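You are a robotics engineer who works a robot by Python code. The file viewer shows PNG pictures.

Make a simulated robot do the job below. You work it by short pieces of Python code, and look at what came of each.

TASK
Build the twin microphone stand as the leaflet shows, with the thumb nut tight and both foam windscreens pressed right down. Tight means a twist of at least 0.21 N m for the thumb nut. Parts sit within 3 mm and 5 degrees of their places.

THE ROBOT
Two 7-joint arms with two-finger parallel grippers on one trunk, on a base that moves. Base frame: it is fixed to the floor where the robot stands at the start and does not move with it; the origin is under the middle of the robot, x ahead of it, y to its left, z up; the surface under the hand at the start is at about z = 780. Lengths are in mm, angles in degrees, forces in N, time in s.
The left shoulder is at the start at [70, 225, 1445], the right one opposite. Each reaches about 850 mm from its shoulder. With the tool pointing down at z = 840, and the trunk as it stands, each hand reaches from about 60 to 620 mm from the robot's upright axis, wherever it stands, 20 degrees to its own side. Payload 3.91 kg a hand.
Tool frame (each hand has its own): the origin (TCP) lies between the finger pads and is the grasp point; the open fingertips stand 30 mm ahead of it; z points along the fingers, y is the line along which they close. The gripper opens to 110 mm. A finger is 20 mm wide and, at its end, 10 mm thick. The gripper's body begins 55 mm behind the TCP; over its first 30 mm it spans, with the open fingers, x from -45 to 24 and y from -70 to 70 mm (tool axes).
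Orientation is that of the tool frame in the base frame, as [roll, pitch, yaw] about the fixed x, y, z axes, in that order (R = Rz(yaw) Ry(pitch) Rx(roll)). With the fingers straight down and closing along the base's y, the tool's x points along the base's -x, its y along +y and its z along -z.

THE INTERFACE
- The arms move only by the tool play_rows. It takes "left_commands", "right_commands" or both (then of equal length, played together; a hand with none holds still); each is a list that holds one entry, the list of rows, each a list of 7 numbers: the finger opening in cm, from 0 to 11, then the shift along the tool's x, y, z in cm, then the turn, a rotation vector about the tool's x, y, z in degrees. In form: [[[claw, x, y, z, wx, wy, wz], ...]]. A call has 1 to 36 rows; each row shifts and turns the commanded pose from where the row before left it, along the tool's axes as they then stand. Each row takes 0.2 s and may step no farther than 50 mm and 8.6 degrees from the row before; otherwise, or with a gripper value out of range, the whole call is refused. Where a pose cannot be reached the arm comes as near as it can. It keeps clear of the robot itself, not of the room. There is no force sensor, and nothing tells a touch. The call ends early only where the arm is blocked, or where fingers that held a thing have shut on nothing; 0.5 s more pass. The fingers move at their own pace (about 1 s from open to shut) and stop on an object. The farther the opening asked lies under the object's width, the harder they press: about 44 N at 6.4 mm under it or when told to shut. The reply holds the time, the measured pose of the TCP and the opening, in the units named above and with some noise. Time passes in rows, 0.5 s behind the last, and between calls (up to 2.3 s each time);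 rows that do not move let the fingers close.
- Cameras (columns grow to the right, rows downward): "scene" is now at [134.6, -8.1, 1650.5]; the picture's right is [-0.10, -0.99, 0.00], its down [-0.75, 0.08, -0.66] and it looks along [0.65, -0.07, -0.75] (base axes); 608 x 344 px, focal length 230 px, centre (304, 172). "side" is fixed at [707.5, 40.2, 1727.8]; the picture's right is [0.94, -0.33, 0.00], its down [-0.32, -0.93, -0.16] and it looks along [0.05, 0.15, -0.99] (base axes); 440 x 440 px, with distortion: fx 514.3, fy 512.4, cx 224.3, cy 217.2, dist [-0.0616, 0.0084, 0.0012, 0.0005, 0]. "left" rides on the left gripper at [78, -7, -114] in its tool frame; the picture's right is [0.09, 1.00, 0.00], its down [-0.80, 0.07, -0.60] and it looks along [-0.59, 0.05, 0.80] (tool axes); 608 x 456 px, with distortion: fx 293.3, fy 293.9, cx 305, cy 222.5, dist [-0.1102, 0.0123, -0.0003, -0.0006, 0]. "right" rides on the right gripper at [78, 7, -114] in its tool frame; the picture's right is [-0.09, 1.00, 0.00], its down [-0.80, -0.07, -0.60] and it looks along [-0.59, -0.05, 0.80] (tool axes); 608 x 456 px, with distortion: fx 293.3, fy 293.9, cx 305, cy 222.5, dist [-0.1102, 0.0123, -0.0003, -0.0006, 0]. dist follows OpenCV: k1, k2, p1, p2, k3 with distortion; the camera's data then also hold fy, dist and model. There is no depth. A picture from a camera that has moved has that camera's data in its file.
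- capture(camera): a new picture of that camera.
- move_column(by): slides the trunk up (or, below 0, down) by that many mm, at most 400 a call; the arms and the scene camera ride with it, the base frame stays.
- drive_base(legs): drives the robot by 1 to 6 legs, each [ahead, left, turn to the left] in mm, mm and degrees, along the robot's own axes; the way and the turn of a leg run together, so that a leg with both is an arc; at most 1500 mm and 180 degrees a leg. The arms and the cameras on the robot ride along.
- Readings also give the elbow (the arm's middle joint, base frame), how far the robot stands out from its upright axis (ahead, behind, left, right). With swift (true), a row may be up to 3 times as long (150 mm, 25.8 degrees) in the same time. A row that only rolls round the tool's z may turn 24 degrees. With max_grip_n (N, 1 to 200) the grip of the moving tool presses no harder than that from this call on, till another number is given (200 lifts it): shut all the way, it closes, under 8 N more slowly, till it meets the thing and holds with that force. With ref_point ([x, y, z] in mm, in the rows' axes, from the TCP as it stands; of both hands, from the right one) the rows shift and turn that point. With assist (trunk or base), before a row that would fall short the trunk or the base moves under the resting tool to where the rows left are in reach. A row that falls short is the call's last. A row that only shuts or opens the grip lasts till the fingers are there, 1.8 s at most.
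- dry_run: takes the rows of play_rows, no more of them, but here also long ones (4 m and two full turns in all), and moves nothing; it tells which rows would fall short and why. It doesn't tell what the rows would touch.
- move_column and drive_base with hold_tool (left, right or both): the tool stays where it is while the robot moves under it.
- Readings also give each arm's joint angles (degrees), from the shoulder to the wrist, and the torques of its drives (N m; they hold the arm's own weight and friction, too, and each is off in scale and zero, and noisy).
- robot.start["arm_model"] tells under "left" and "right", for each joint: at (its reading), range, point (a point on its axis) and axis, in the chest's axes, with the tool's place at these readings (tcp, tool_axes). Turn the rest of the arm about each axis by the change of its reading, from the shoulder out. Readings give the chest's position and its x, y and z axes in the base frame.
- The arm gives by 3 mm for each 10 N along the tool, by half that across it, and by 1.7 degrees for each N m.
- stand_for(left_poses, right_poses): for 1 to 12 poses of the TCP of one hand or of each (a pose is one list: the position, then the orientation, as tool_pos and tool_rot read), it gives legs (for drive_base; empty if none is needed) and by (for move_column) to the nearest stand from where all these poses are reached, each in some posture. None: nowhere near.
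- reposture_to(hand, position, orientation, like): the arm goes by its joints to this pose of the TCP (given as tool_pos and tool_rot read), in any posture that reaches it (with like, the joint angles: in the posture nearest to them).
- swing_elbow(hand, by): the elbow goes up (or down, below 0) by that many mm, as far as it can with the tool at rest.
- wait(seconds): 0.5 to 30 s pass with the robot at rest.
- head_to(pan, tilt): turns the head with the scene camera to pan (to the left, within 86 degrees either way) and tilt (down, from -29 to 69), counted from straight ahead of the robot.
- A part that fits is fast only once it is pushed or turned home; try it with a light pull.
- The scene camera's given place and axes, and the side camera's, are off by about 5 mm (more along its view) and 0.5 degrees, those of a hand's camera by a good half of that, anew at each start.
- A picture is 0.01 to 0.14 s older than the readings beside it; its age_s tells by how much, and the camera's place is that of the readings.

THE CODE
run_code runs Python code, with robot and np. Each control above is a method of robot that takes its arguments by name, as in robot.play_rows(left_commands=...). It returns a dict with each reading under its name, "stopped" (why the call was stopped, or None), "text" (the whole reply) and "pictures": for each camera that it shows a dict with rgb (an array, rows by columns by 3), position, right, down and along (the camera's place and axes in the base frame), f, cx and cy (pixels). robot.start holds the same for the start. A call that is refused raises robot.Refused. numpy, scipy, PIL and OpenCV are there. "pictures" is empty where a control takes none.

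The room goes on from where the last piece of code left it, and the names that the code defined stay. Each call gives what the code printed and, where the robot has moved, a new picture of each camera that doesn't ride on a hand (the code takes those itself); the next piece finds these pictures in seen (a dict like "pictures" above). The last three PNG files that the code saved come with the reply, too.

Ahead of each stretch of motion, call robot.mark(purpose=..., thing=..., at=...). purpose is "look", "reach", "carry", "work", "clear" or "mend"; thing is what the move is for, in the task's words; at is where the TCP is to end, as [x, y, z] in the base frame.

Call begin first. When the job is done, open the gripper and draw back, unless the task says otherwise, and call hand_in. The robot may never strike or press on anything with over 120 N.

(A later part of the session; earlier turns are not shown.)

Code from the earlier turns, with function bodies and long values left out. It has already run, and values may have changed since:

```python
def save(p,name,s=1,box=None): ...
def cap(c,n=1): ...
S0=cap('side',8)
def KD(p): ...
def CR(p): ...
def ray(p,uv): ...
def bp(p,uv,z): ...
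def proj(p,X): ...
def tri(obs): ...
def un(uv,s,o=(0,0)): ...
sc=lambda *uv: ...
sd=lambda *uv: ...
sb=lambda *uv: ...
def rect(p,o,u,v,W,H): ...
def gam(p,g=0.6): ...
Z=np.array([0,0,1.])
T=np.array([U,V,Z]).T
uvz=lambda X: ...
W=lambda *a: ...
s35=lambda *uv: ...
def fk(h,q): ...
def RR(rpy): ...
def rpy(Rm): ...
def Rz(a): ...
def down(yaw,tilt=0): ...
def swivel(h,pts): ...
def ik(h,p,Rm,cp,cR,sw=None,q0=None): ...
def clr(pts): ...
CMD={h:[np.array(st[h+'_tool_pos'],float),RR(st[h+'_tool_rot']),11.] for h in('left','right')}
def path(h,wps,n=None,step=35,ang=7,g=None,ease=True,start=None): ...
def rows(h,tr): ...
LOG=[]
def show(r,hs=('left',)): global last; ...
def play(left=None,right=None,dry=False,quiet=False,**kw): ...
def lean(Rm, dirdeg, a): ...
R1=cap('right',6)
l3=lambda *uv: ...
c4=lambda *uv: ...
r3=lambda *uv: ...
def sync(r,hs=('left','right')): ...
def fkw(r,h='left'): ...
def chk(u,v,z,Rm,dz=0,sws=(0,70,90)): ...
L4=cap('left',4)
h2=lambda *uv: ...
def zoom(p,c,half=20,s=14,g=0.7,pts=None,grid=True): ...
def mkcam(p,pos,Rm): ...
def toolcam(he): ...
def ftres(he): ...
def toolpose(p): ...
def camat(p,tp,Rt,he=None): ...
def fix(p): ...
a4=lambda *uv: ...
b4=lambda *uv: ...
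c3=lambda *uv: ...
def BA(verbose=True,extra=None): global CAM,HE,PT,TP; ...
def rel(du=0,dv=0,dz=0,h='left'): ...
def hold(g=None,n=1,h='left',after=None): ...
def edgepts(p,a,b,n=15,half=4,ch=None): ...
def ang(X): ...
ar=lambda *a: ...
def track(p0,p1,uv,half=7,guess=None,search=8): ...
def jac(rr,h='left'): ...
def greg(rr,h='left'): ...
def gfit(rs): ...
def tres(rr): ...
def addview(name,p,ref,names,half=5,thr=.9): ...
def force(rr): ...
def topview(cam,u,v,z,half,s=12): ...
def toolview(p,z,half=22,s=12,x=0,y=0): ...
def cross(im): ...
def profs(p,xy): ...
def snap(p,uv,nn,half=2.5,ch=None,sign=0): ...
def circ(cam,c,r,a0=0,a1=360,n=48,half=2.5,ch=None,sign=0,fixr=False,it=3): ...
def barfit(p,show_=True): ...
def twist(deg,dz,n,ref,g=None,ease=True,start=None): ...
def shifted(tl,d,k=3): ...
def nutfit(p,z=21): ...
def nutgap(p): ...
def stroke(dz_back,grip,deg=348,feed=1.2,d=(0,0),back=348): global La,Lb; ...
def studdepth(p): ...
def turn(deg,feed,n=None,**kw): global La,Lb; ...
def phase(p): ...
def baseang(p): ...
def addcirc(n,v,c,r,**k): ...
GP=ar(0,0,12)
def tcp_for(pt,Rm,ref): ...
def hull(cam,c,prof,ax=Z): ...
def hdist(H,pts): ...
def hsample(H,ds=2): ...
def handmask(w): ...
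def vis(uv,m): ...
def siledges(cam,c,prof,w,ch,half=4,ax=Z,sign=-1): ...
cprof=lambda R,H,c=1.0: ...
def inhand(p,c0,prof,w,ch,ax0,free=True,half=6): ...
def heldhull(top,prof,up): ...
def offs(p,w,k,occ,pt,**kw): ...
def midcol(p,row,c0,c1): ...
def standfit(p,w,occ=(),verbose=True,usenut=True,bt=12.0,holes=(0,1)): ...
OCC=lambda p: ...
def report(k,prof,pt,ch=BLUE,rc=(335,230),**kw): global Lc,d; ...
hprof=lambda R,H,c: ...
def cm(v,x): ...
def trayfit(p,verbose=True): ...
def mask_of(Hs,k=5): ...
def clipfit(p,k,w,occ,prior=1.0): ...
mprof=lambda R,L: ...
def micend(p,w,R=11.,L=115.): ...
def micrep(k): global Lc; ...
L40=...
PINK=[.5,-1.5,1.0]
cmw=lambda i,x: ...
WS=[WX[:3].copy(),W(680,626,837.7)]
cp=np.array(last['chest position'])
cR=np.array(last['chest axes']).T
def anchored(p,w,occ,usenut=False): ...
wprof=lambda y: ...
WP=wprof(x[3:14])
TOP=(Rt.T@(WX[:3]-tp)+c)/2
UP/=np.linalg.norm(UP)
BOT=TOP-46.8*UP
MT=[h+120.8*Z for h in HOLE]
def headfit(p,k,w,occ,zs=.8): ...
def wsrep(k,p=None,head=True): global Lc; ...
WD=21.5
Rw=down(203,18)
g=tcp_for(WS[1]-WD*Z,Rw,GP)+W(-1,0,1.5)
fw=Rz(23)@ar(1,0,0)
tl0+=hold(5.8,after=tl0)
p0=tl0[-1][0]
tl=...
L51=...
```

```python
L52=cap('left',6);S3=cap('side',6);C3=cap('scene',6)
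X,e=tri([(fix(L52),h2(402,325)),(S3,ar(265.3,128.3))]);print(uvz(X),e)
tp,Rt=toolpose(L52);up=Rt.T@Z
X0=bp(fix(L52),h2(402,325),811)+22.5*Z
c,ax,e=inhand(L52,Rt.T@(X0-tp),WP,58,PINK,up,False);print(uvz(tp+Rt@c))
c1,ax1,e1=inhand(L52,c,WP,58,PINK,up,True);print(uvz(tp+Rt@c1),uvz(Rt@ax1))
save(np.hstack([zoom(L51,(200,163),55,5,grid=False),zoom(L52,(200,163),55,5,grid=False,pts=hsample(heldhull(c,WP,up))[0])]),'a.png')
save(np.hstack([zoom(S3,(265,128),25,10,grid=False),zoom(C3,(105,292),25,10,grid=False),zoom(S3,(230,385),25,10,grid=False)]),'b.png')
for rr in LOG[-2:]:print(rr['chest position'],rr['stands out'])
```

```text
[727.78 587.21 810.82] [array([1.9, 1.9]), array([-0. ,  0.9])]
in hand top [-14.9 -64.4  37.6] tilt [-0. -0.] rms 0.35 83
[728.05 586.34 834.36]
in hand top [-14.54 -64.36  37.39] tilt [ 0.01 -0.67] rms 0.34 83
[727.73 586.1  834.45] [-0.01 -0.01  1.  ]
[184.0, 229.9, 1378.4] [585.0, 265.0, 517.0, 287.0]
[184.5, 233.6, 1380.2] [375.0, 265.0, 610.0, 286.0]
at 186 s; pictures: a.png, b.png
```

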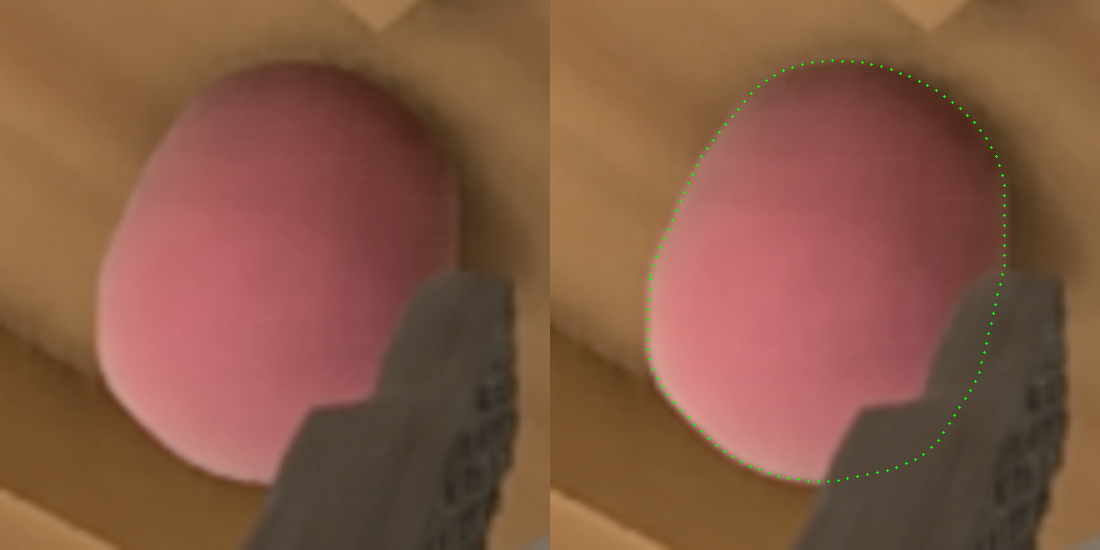

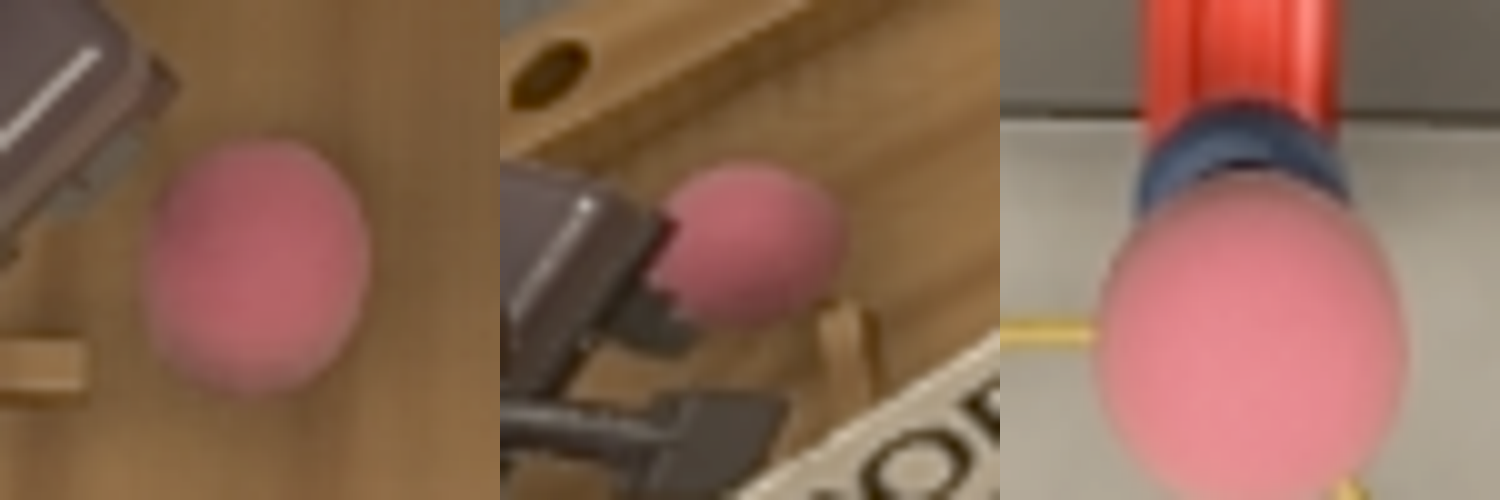

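```python
for p,Rm,g_ in tl[-7:]:
    print(uvz(p).round(),[uvz(p+Rm@ar(9,s*34,30)).round() for s in(-1,1)])
a=S0['rgb'].astype(float);b=S3['rgb'].astype(float)
save(np.dstack([a.mean(2),b.mean(2)*a.mean()/b.mean(),b.mean(2)*a.mean()/b.mean()]).clip(0,255).astype(np.uint8),'a.png',2.5)
for n,uv in[('leaflet TR',sd(352,1066)),('leaflet TL',sd(386,153)),('foot',sd(512,1019)),('tray',sd(1002,760)),('base',sd(588,1113)),('base2',sd(784,828))]:print(n,track(S0,S3,uv,5,search=4)[0]-uv)
```

```text
[733. 487. 954.] [array([746., 455., 923.]), array([722., 519., 923.])]
[725. 513. 937.] [array([741., 483., 906.]), array([711., 544., 906.])]
[713. 540. 919.] [array([732., 512., 888.]), array([696., 570., 888.])]
[700. 566. 901.] [array([721., 540., 870.]), array([679., 594., 870.])]
[685. 590. 884.] [array([708., 565., 853.]), array([664., 617., 853.])]
[673. 607. 872.] [array([696., 582., 841.]), array([650., 633., 841.])]
[666. 614. 867.] [array([690., 590., 836.]), array([644., 640., 836.])]
leaflet TR [-0.12  0.  ]
leaflet TL [0. 0.]
foot [0. 0.]
tray [0. 0.]
base [ 0.   -0.12]
base2 [0. 0.]
at 186 s; pictures: a.png
```

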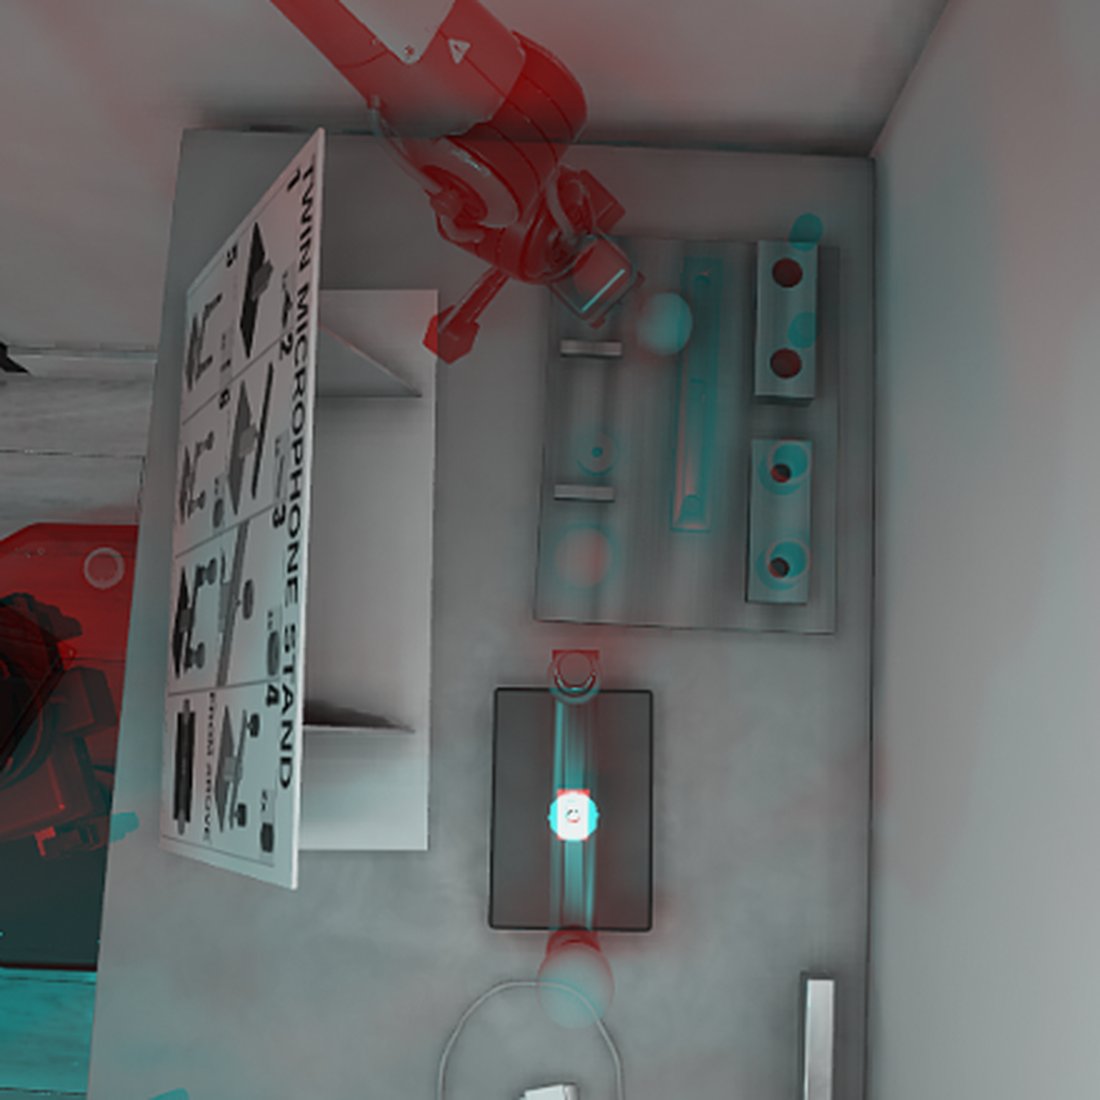

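```python
WS[1]=W(728.3,586.6,833.5)
Rw=down(185,21);g=tcp_for(WS[1]-WD*Z,Rw,GP)+W(0,0,1.5);fw=Rz(5)@ar(1,0,0)
tl=path('left',[(rel(6,-5,24),),(W(705,585,893),down(190,20)),(g-8*fw+48*Z,Rw)],ang=5,step=18)
print(len(tl))
if 'every' in play(tl,dry=True):
    robot.mark(purpose='mend',thing='second foam windscreen',at=g.tolist())
    r=play(tl);L53=cap('left',6);tp,Rt=toolpose(L53);print(uvz(tp),force(r));save(L53,'a.png',2)
    up=Rt.T@Z;c,ax,e=inhand(L53,Rt.T@(WS[1]-tp),WP,58,PINK,up,False);d=uvz(Rt@(c-(GP+WD*up)));print('move',d,uvz(tp+Rt@c))
    print('clr',clr(fk('left',r['left_joint angles'])[2]@cR.T+cp))
```

```text
8
every row is in reach
t 188.5 stopped None
left uvz [718.84 580.24 870.8 ] err [ 1.74 -1.26 -1.9 ] rerr [0.05 0.57 0.11] w 57.9 
  q [37.8, 78.6, -80.6, 80.7, -35.0, -19.7, 143.2] sw 124 elb [ 459.  661. 1319.] 
  tq [7.48, 9.28, 6.14, -0.12, 0.6, -0.34, -0.12] chest [184.0, 233.3, 1379.6]
[718.91 580.28 870.52] [ 0.41  0.43 -0.32]
in hand top [ 1.86 -2.4  39.42] tilt [ 0. -0.] rms 0.46 127
move [  8.14   1.16 -47.84] [730.87 583.22 832.95]
clr 140.48007365445793
at 188 s; pictures: scene, side, a.png
```

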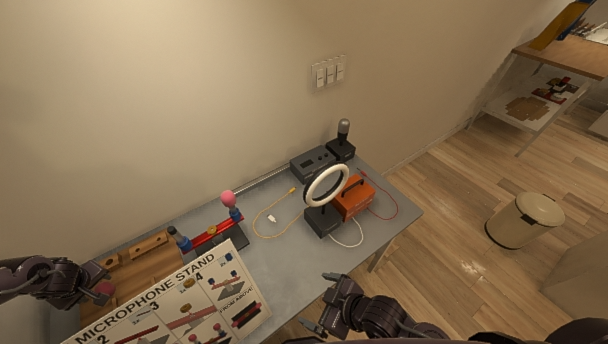

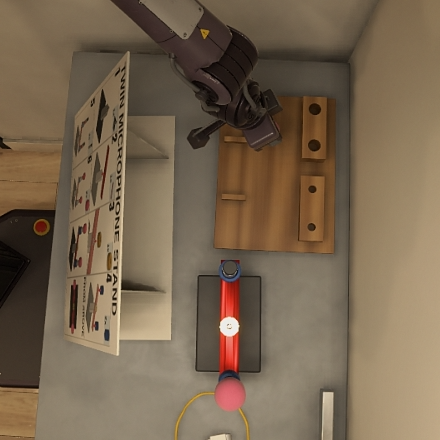

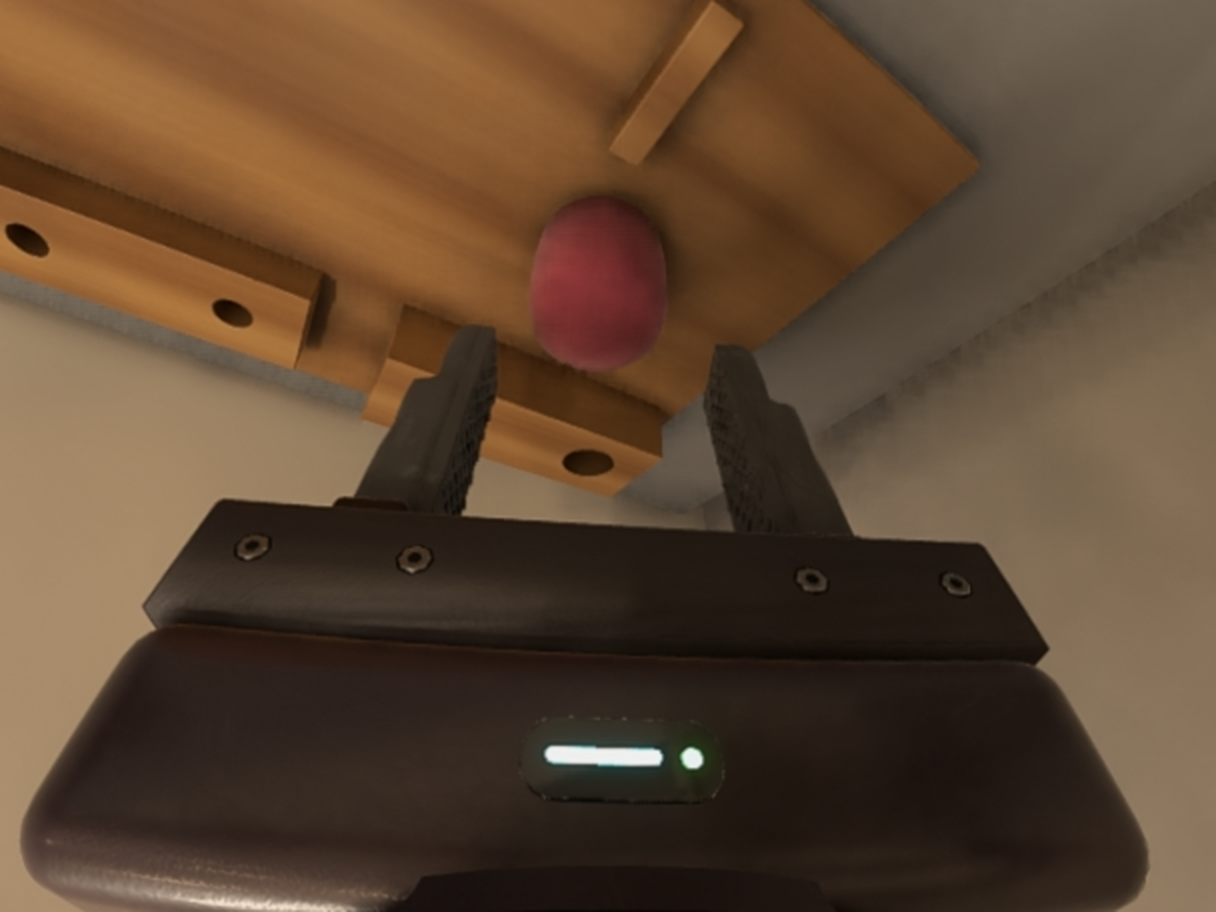

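```python
import inspect
print(CMD['left'][0], uvz(CMD['left'][0]), CMD['left'][2])
print(d, up, c)
L=cap('left',2)
save(L['rgb'],'l.png',2)
```

```text
[870.08 308.77 872.7 ] [717.11 581.5  872.7 ] 5.8
[  8.14   1.16 -47.84] [-0.35  0.   -0.94] [ 1.86 -2.4  39.42]
at 188 s; pictures: l.png
```

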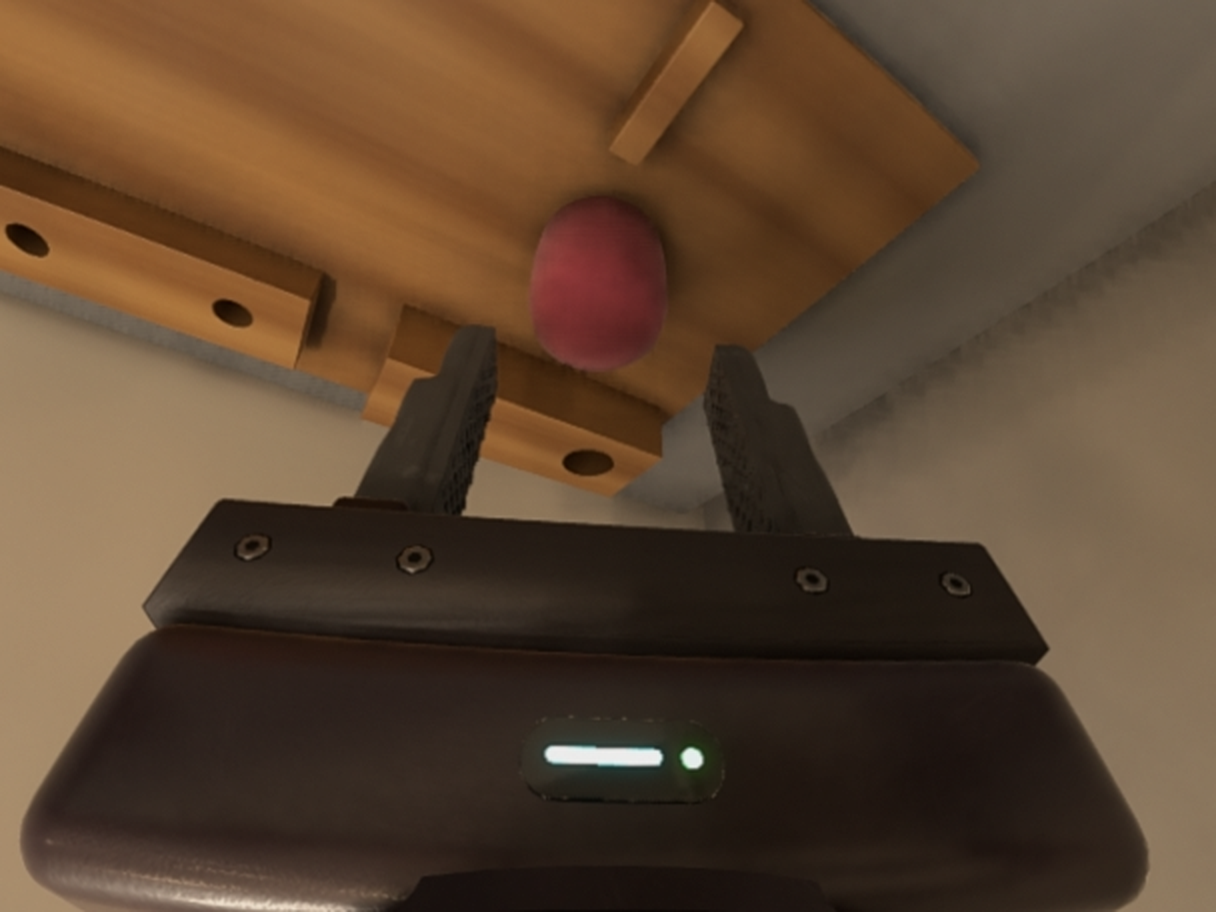

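```python
robot.mark(purpose='reach',thing='second foam windscreen',at=[float(x) for x in rel(*d)])
r=play(path('left',[(rel(*d),)],n=5))
L=cap('left',4)
up=toolpose(L)[1].T@Z
c,_,e=inhand(L,GP+WD*up,WP,58,PINK,up,False)
print('goal',GP+WD*up,'force',force(last))
save(zoom(L,(305,180),130,3,pts=e,grid=False),'b.png')
```

```text
t 190.0 stopped None
left uvz [725.8  582.17 824.7 ] err [ 0.55 -0.49 -0.17] rerr [0.13 0.17 0.27] w 57.9 
  q [34.7, 71.0, -81.6, 70.4, -29.5, -17.9, 140.7] sw 126 elb [ 469.  641. 1284.] 
  tq [7.9, 9.7, 5.24, -0.24, 0.58, -0.34, -0.14] chest [184.0, 233.1, 1379.6]
in hand top [-9.27 -1.97 -8.28] tilt [ 0. -0.] rms 0.52 157
goal [-7.7   0.01 -8.07] force [-0.13  0.44  0.42]
at 190 s; pictures: scene, side, b.png
```

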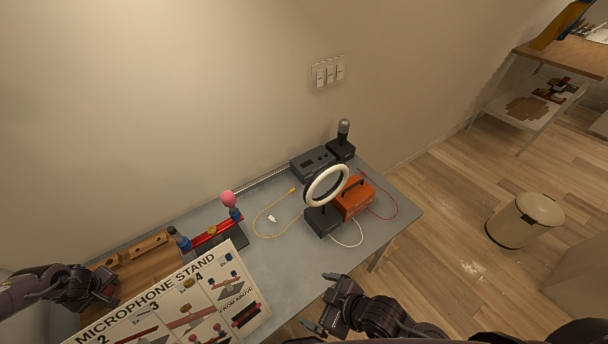

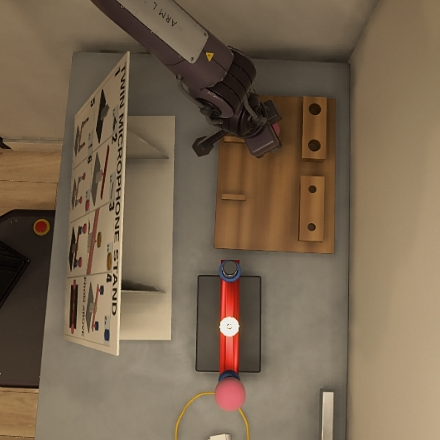

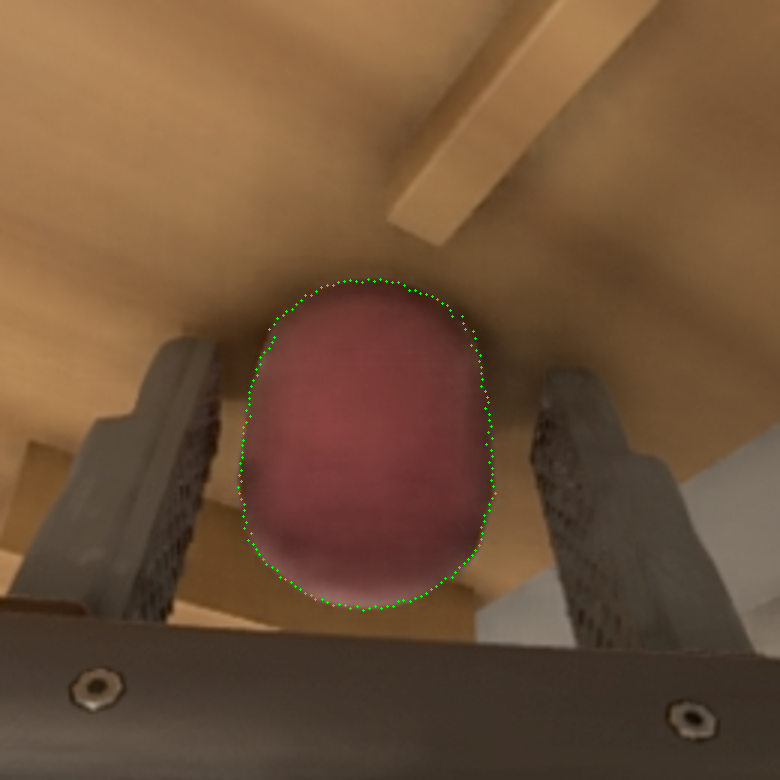

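```python
Rm=CMD['left'][1]
sh=Rm@np.array([0,c[1]-.1,0])
tl=path('left',[(CMD['left'][0]+sh,)],n=1)
r=play(tl+hold(0,after=tl))
L=cap('left',4)
up=toolpose(L)[1].T@Z
c,_,e=inhand(L,GP+WD*up,WP,last['left_gripper_width'],PINK,up,False)
print('force',force(last), up)
inhand(L,c,WP,last['left_gripper_width'],PINK,up,True)
save(zoom(L,(305,180),130,3,pts=e,grid=False),'b.png')
print('old TOP',TOP,UP,BOT)
```

```text
t 191.4 stopped None
left uvz [725.84 581.44 824.3 ] err [-0.26  0.67 -0.57] rerr [-0.04  0.53  0.17] w 40.8 
  q [35.0, 70.7, -81.4, 69.9, -30.3, -17.6, 140.5] sw 126 elb [ 470.  638. 1283.] 
  tq [8.46, 9.21, 5.3, -0.83, 0.58, -0.28, -0.15] chest [184.0, 233.2, 1379.6]
in hand top [-8.72  0.11 -9.21] tilt [-0. -0.] rms 0.55 100
force [ 0.56  0.48 -0.72] [-0.35  0.   -0.94]
in hand top [-8.64 -0.15 -9.26] tilt [-0.78 -0.08] rms 0.51 99
old TOP [-10.05   0.05  -7.79] [-0.42  0.   -0.91] [ 9.8   0.05 34.59]
at 191 s; pictures: scene, side, b.png
```

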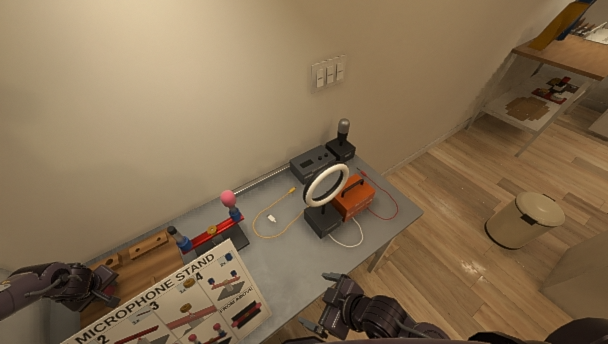

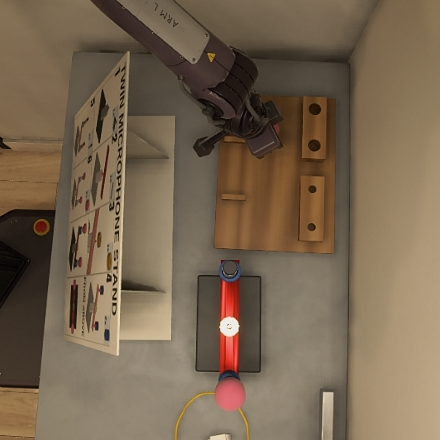

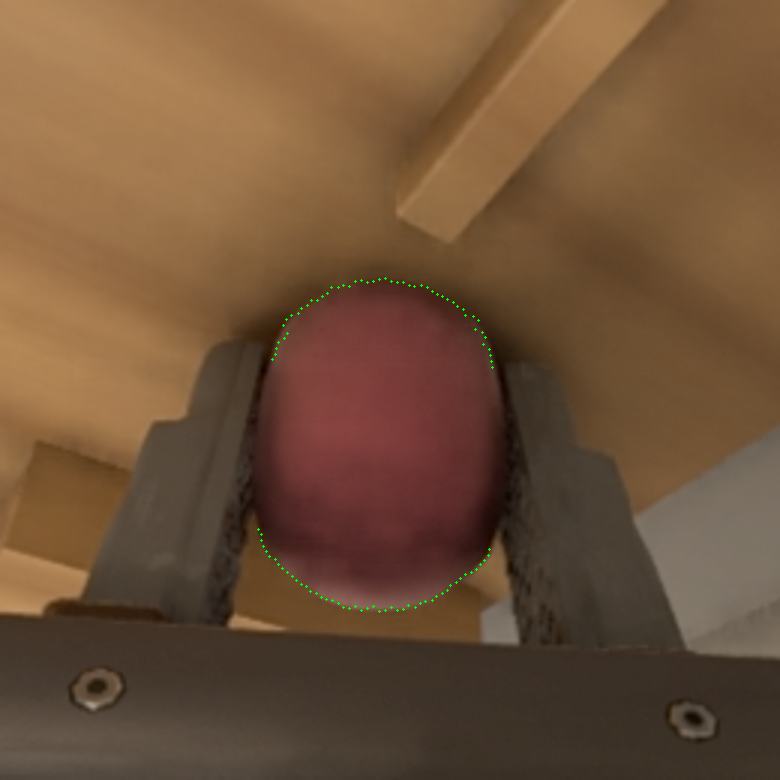

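```python
TOP=c.copy();TOP[1]=0.05;UP=up.copy();UP[1]=0;UP/=np.linalg.norm(UP);BOT=TOP-46.8*UP
tilt=np.degrees(np.arctan2(-UP[0],-UP[2]));print(tilt,TOP,BOT)
Rp=down(122,tilt)
print('axis',Rp@UP)
g=tcp_for(MT[1],Rp,BOT)+W(-1,.5,1.2)
print(uvz(MT[1]),uvz(g))
wps=[(rel(0,0,40),),(W(730,540,960),down(170,tilt)),(W(715,440,1060),down(142,tilt)),(g+W(14,30,46),down(124,tilt)),(g+36*Z,Rp),(g+16*Z,Rp)]
tl=path('left',wps,step=33,ang=6.5)
for p_,R_,_ in tl:
    print(uvz(p_).round(),'cam',uvz(p_+R_@[78,-7,-114]).round(),'camtip',uvz(p_+R_@[100,0,-125]).round(),'bot',uvz(p_+R_@BOT).round())
t=play(tl,dry=True)
```

```text
20.654179866141657 [-8.72  0.05 -9.21] [ 7.79  0.05 34.58]
axis [-0. -0.  1.]
[ 661.8  318.8 1010.6] [ 656.92  322.32 1046.9 ]
[726. 581. 835.] cam [626. 527. 914.] camtip [600. 523. 916.] bot [731. 583. 800.]
[726. 581. 858.] cam [626. 527. 937.] camtip [600. 523. 939.] bot [731. 583. 823.]
[727. 577. 889.] cam [623. 530. 967.] camtip [598. 528. 970.] bot [731. 579. 853.]
[728. 565. 918.] cam [621. 526. 997.] camtip [ 596.  526. 1000.] bot [733. 566. 883.]
[730. 548. 947.] cam [ 620.  518. 1026.] camtip [ 595.  520. 1028.] bot [735. 549. 912.]
[730. 532. 972.] cam [ 618.  512. 1052.] camtip [ 593.  516. 1054.] bot [735. 532. 937.]
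[728. 512. 998.] cam [ 615.  505. 1077.] camtip [ 590.  511. 1080.] bot [733. 512. 963.]
[ 725.  489. 1022.] cam [ 611.  494. 1101.] camtip [ 588.  504. 1104.] bot [730. 489. 987.]
[ 720.  465. 1043.] cam [ 608.  482. 1122.] camtip [ 586.  494. 1125.] bot [ 725.  464. 1008.]
[ 715.  441. 1060.] cam [ 605.  470. 1139.] camtip [ 584.  484. 1141.] bot [ 720.  439. 1025.]
[ 706.  415. 1073.] cam [ 599.  455. 1153.] camtip [ 580.  471. 1155.] bot [ 710.  413. 1038.]
[ 691.  388. 1086.] cam [ 589.  438. 1165.] camtip [ 571.  456. 1167.] bot [ 695.  386. 1050.]
[ 675.  361. 1092.] cam [ 578.  420. 1172.] camtip [ 562.  439. 1174.] bot [ 679.  358. 1057.]
[ 660.  329. 1088.] cam [ 566.  393. 1168.] camtip [ 551.  414. 1170.] bot [ 664.  326. 1053.]
[ 657.  322. 1075.] cam [ 564.  387. 1154.] camtip [ 549.  408. 1157.] bot [ 661.  319. 1040.]
[ 657.  322. 1063.] cam [ 564.  387. 1142.] camtip [ 549.  408. 1145.] bot [ 661.  319. 1028.]
every row is in reach
at 191 s; pictures: scene, side
```

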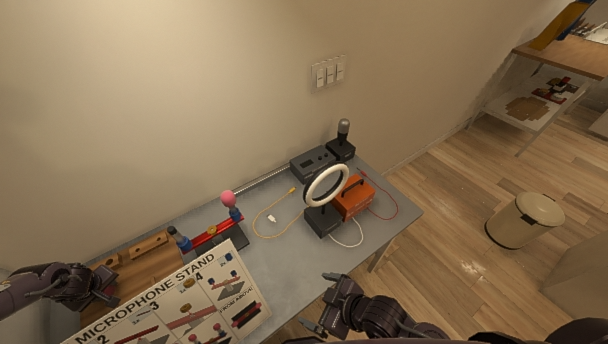

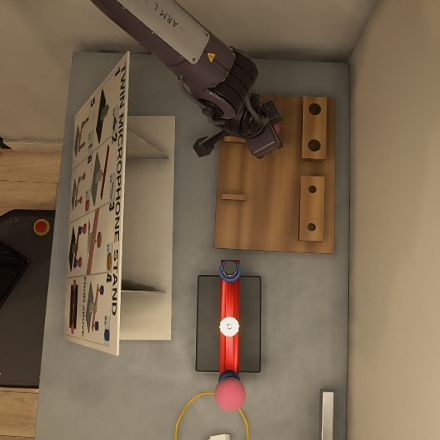

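```python
robot.mark(purpose='carry',thing='second foam windscreen',at=[float(x) for x in g])
r=play(tl)
d=wsrep(1)
```

```text
t 195.1 stopped None
left uvz [ 658.11  320.36 1061.4 ] err [ 1.19 -1.96 -1.5 ] rerr [-0.2   0.35  0.06] w 40.8 
  q [56.0, 76.6, -65.7, 114.9, -65.9, -19.5, 113.7] sw 95 elb [ 486.  646. 1338.] 
  tq [9.76, 4.31, 8.03, 1.49, 0.7, -0.16, -0.11] chest [183.8, 232.1, 1379.2]
force [-0.1   0.44  0.36] tcp [ 659.63  320.24 1061.4 ]
clip top [661.43 318.42 932.3 ] bias -0.03 med 0.14 90
bottom-clip top [ 1.89 -1.24 93.99] tilt [0.32 0.11]
head top [ 661.43  318.26 1011.22] bias -0.35 med 0.14 89
bottom-head [ 1.89 -1.08 15.06]
in hand top [-8.74  0.13 -8.88] tilt [-0. -0.] rms 0.38 99
at 195 s; pictures: scene, side, b.png
```

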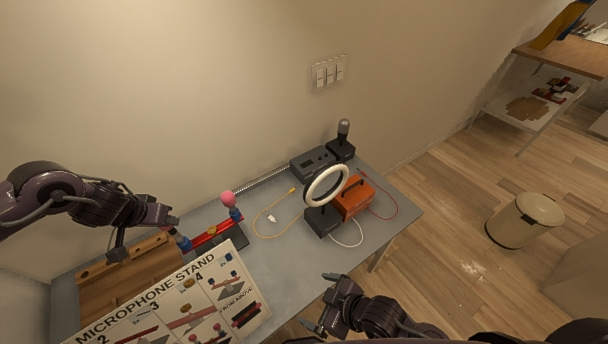

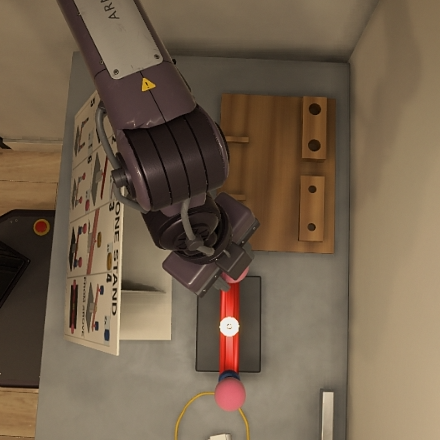

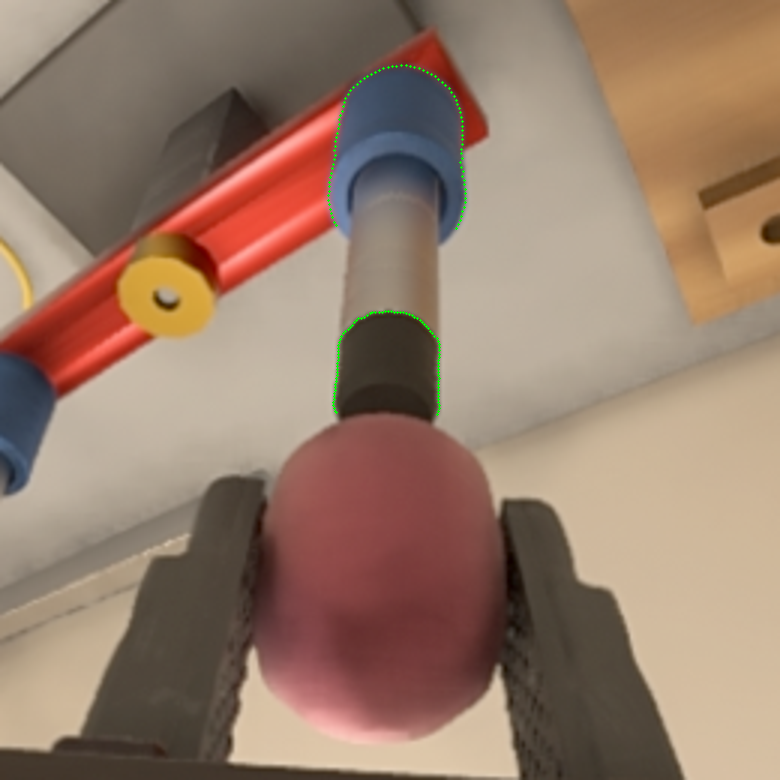

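```python
r=play(path('left',[(rel(-d[0],-d[1],-13),)],n=3))
d=wsrep(1)
```

```text
t 196.2 stopped None
left uvz [ 655.24  321.89 1048.6 ] err [ 0.21 -1.51 -1.3 ] rerr [-0.06  0.37  0.29] w 40.8 
  q [54.4, 76.7, -66.5, 114.5, -63.4, -20.4, 112.6] sw 96 elb [ 480.  647. 1337.] 
  tq [8.96, 4.42, 7.7, 1.32, 0.84, -0.17, -0.18] chest [183.8, 232.0, 1379.2]
force [ 0.98 -0.41 -1.95] tcp [ 656.56  322.79 1048.34]
clip top [660.9  319.46 930.32] bias -0.14 med 0.13 94
bottom-clip top [-0.67  0.28 82.89] tilt [0.34 0.07]
head top [ 659.61  320.18 1011.69] bias -0.45 med 0.11 58
bottom-head [ 0.63 -0.44  1.53]
in hand top [-8.62  0.14 -9.01] tilt [-0. -0.] rms 0.39 99
at 196 s; pictures: scene, side, b.png
```

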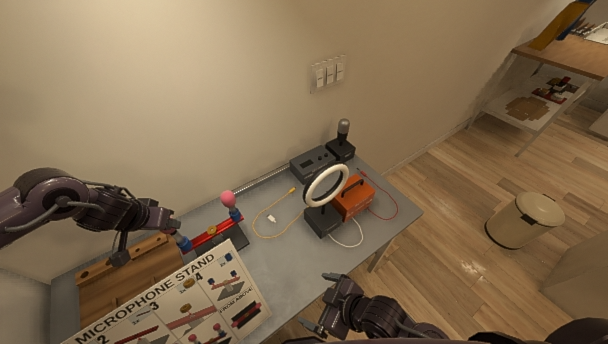

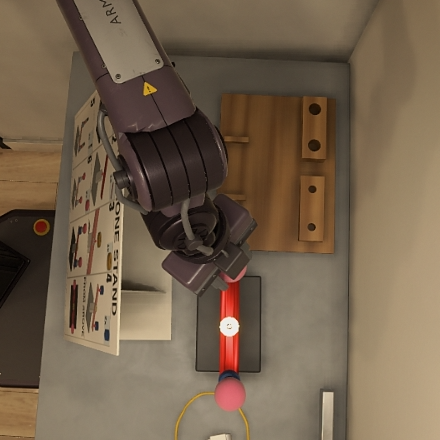

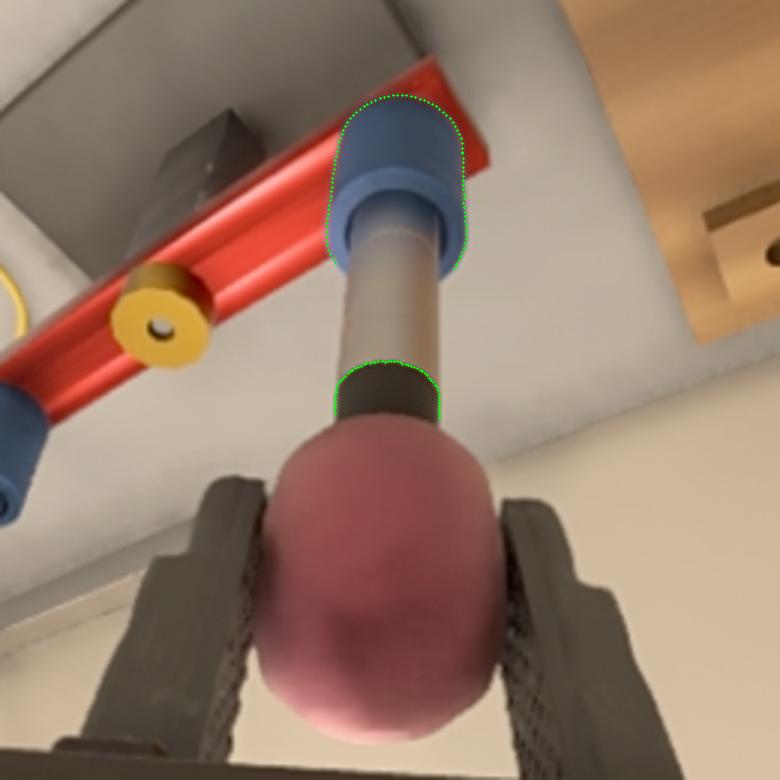

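```python
r=play(path('left',[(rel(0,0,-8),)],n=3))
d=wsrep(1,head=False)
```

```text
t 197.2 stopped None
left uvz [ 656.92  321.63 1041.3 ] err [ 1.89 -1.77 -0.6 ] rerr [-0.06  0.37  0.29] w 40.8 
  q [53.5, 76.5, -67.0, 114.0, -62.1, -20.9, 111.8] sw 96 elb [ 480.  646. 1333.] 
  tq [9.0, 5.17, 7.75, 1.68, 0.89, -0.16, -0.18] chest [183.8, 232.0, 1379.2]
force [ 0.71 -0.16 -1.06] tcp [ 657.3   321.84 1041.12]
clip top [661.28 319.03 932.27] bias -0.06 med 0.15 95
bottom-clip top [-0.32 -0.21 73.72] tilt [0.39 0.04]
in hand top [-8.64  0.13 -9.  ] tilt [ 0. -0.] rms 0.33 99
at 197 s; pictures: scene, side, b.png
```

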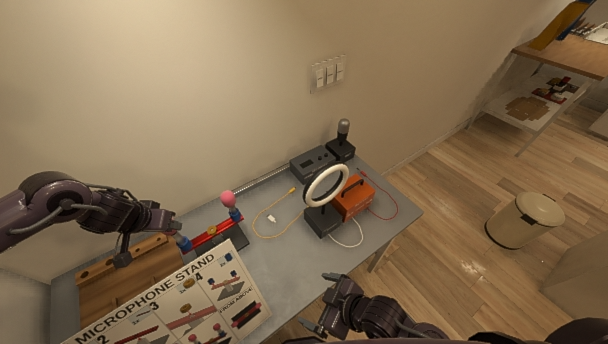

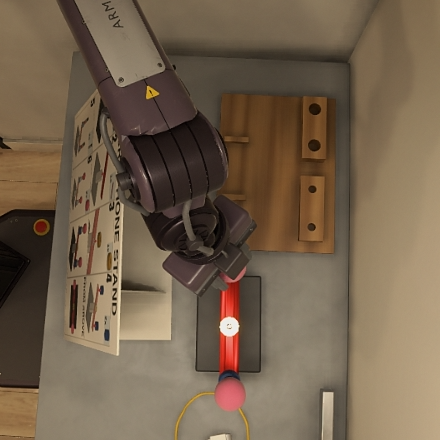

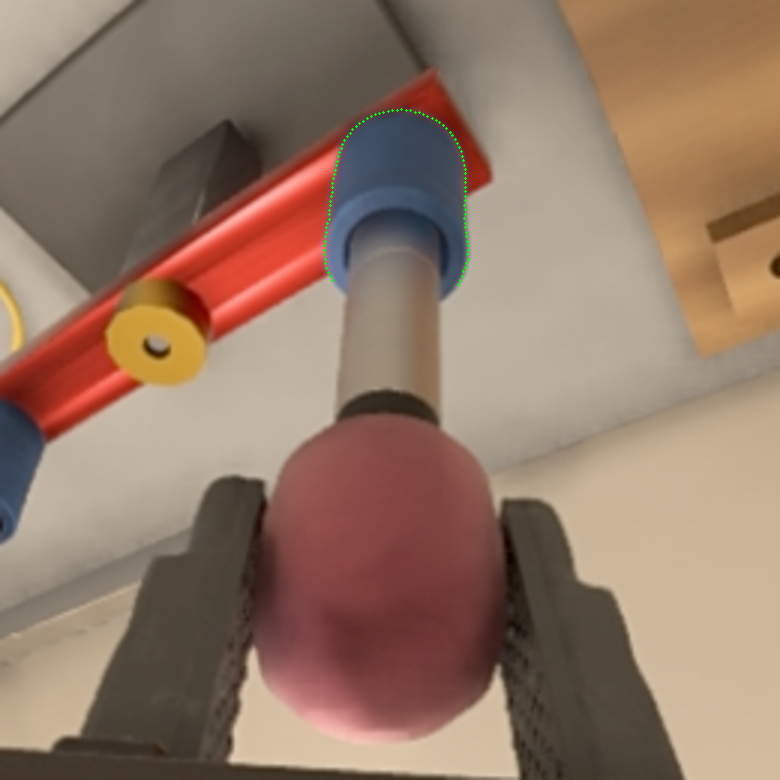

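```python
robot.mark(purpose='work',thing='second foam windscreen',at=[float(x) for x in rel(0,0,-24)])
r=play(path('left',[(rel(0,0,-29),)],n=8))
d=wsrep(1,head=False)
```

```text
t 199.0 stopped None
left uvz [ 655.02  321.6  1016.8 ] err [-0.01 -1.8   3.9 ] rerr [-0.37 -0.02  0.29] w 40.8 
  q [50.6, 75.7, -68.5, 112.0, -56.9, -22.6, 108.9] sw 97 elb [ 483.  645. 1328.] 
  tq [6.36, 3.99, 4.08, 0.78, -0.21, 0.28, -0.12] chest [183.0, 232.6, 1381.0]
force [-0.71  0.39 -9.47] tcp [ 657.08  323.06 1015.18]
clip top [661.49 319.5  930.11] bias -0.08 med 0.18 107
bottom-clip top [-0.44  0.41 49.99] tilt [-0.12  0.24]
in hand top [-8.82  0.13 -8.77] tilt [-0. -0.] rms 0.36 99
at 199 s; pictures: scene, side, b.png
```

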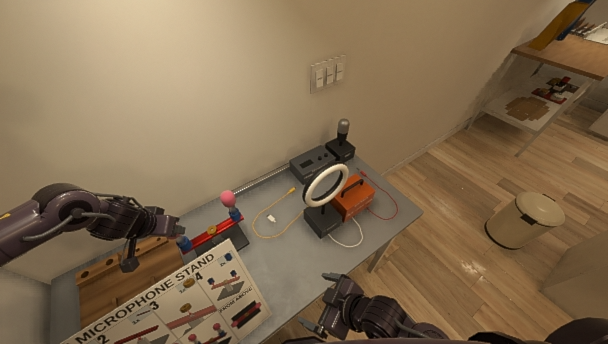

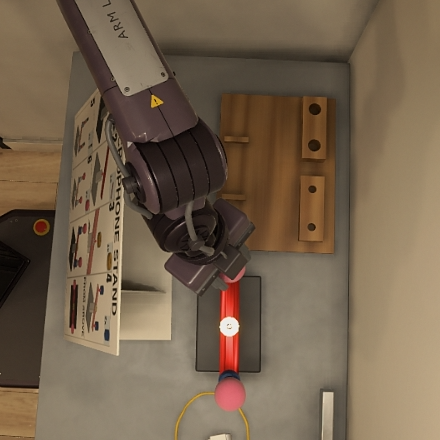

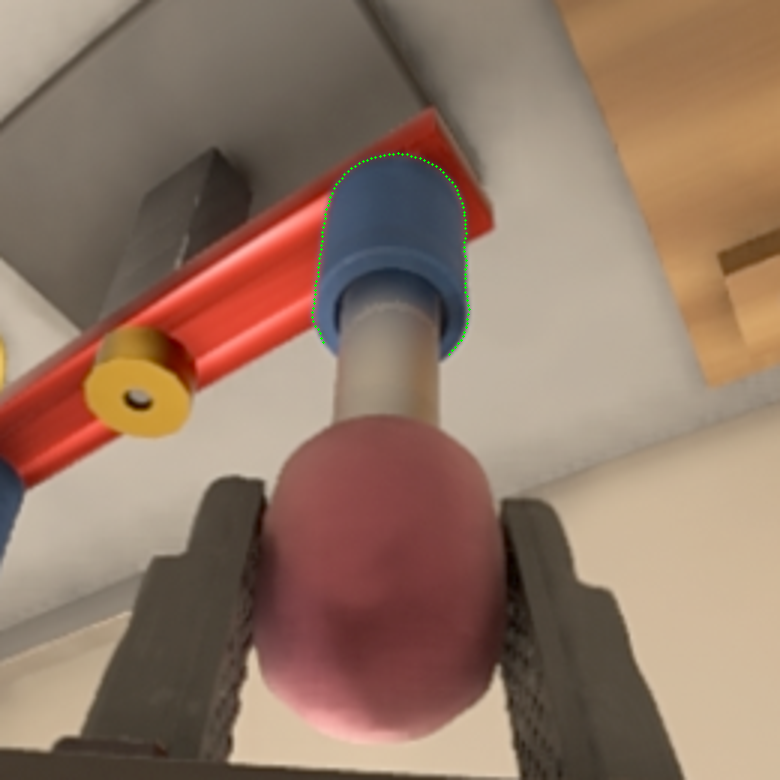

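```python
r=play(path('left',[(rel(0,0,-6.5),)],n=3))
d=wsrep(1,head=False)
```

```text
t 199.8 stopped None
left uvz [ 654.65  321.15 1016.6 ] err [-0.38 -2.25 10.2 ] rerr [-0.21 -0.27  0.3 ] w 40.8 
  q [50.4, 75.3, -68.5, 111.6, -56.9, -22.9, 108.7] sw 97 elb [ 483.  644. 1326.] 
  tq [2.26, 2.78, -0.25, -0.4, -0.5, 0.48, -0.14] chest [180.5, 233.5, 1380.9]
force [  1.9   -2.32 -23.64] tcp [ 656.49  322.9  1015.69]
clip top [661.55 319.26 930.08] bias -0.27 med 0.13 106
bottom-clip top [-0.96  0.51 50.55] tilt [-0.32  0.24]
in hand top [-8.9   0.07 -8.72] tilt [ 0. -0.] rms 0.37 100
at 200 s; pictures: scene, side, b.png
```

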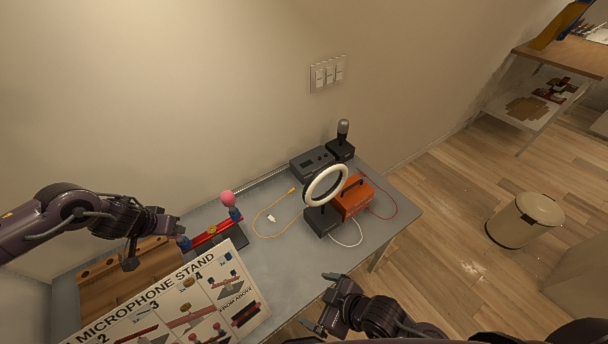

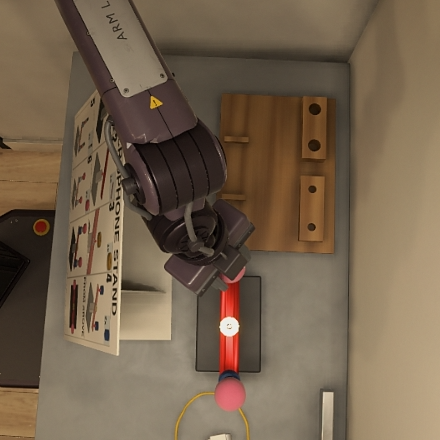

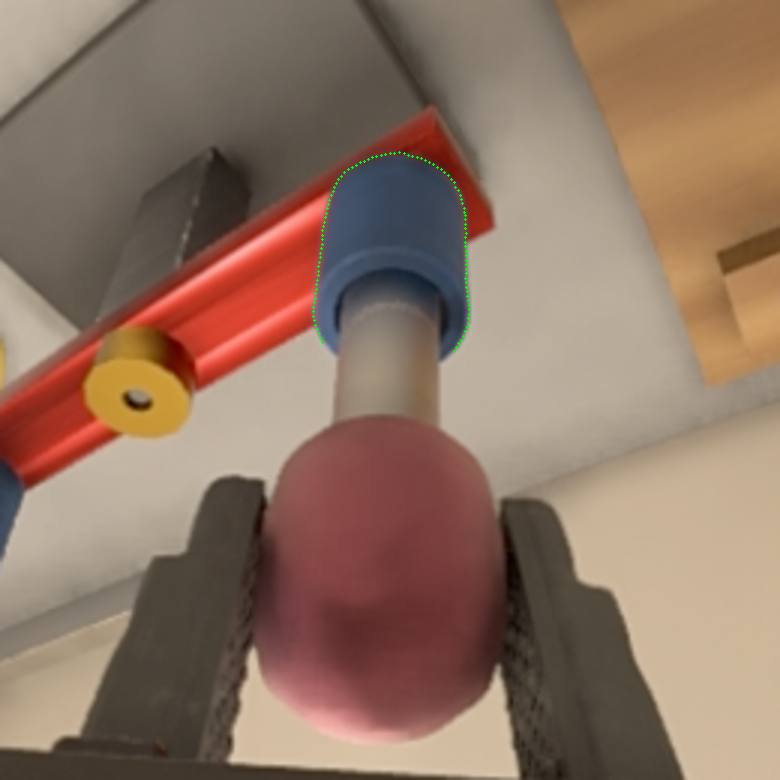

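```python
Lseat=Lc
r=play(path('left',[(rel(0,0,22),)],n=5))
d=wsrep(1,head=False)
a=zoom(Lseat,(305,110),50,6,grid=False);b=zoom(Lc,(305,110),50,6,grid=False)
save(np.hstack([a,b]),'c.png')
```

```text
t 201.1 stopped None
left uvz [ 656.95  323.34 1024.7 ] err [ 1.92 -0.06 -3.7 ] rerr [-0.09 -0.11  0.3 ] w 40.8 
  q [51.1, 76.4, -67.5, 113.3, -58.8, -22.2, 110.1] sw 97 elb [ 477.  645. 1330.] 
  tq [9.65, 5.41, 8.07, 1.91, 0.51, 0.03, -0.12] chest [184.3, 230.7, 1380.4]
force [-1.5   1.41  2.01] tcp [ 655.65  322.72 1025.49]
clip top [660.83 317.97 929.87] bias -0.35 med 0.29 101
bottom-clip top [-1.32  1.61 60.53] tilt [0.04 0.22]
in hand top [-8.89  0.07 -8.73] tilt [ 0. -0.] rms 0.36 99
at 201 s; pictures: scene, side, b.png, c.png
```

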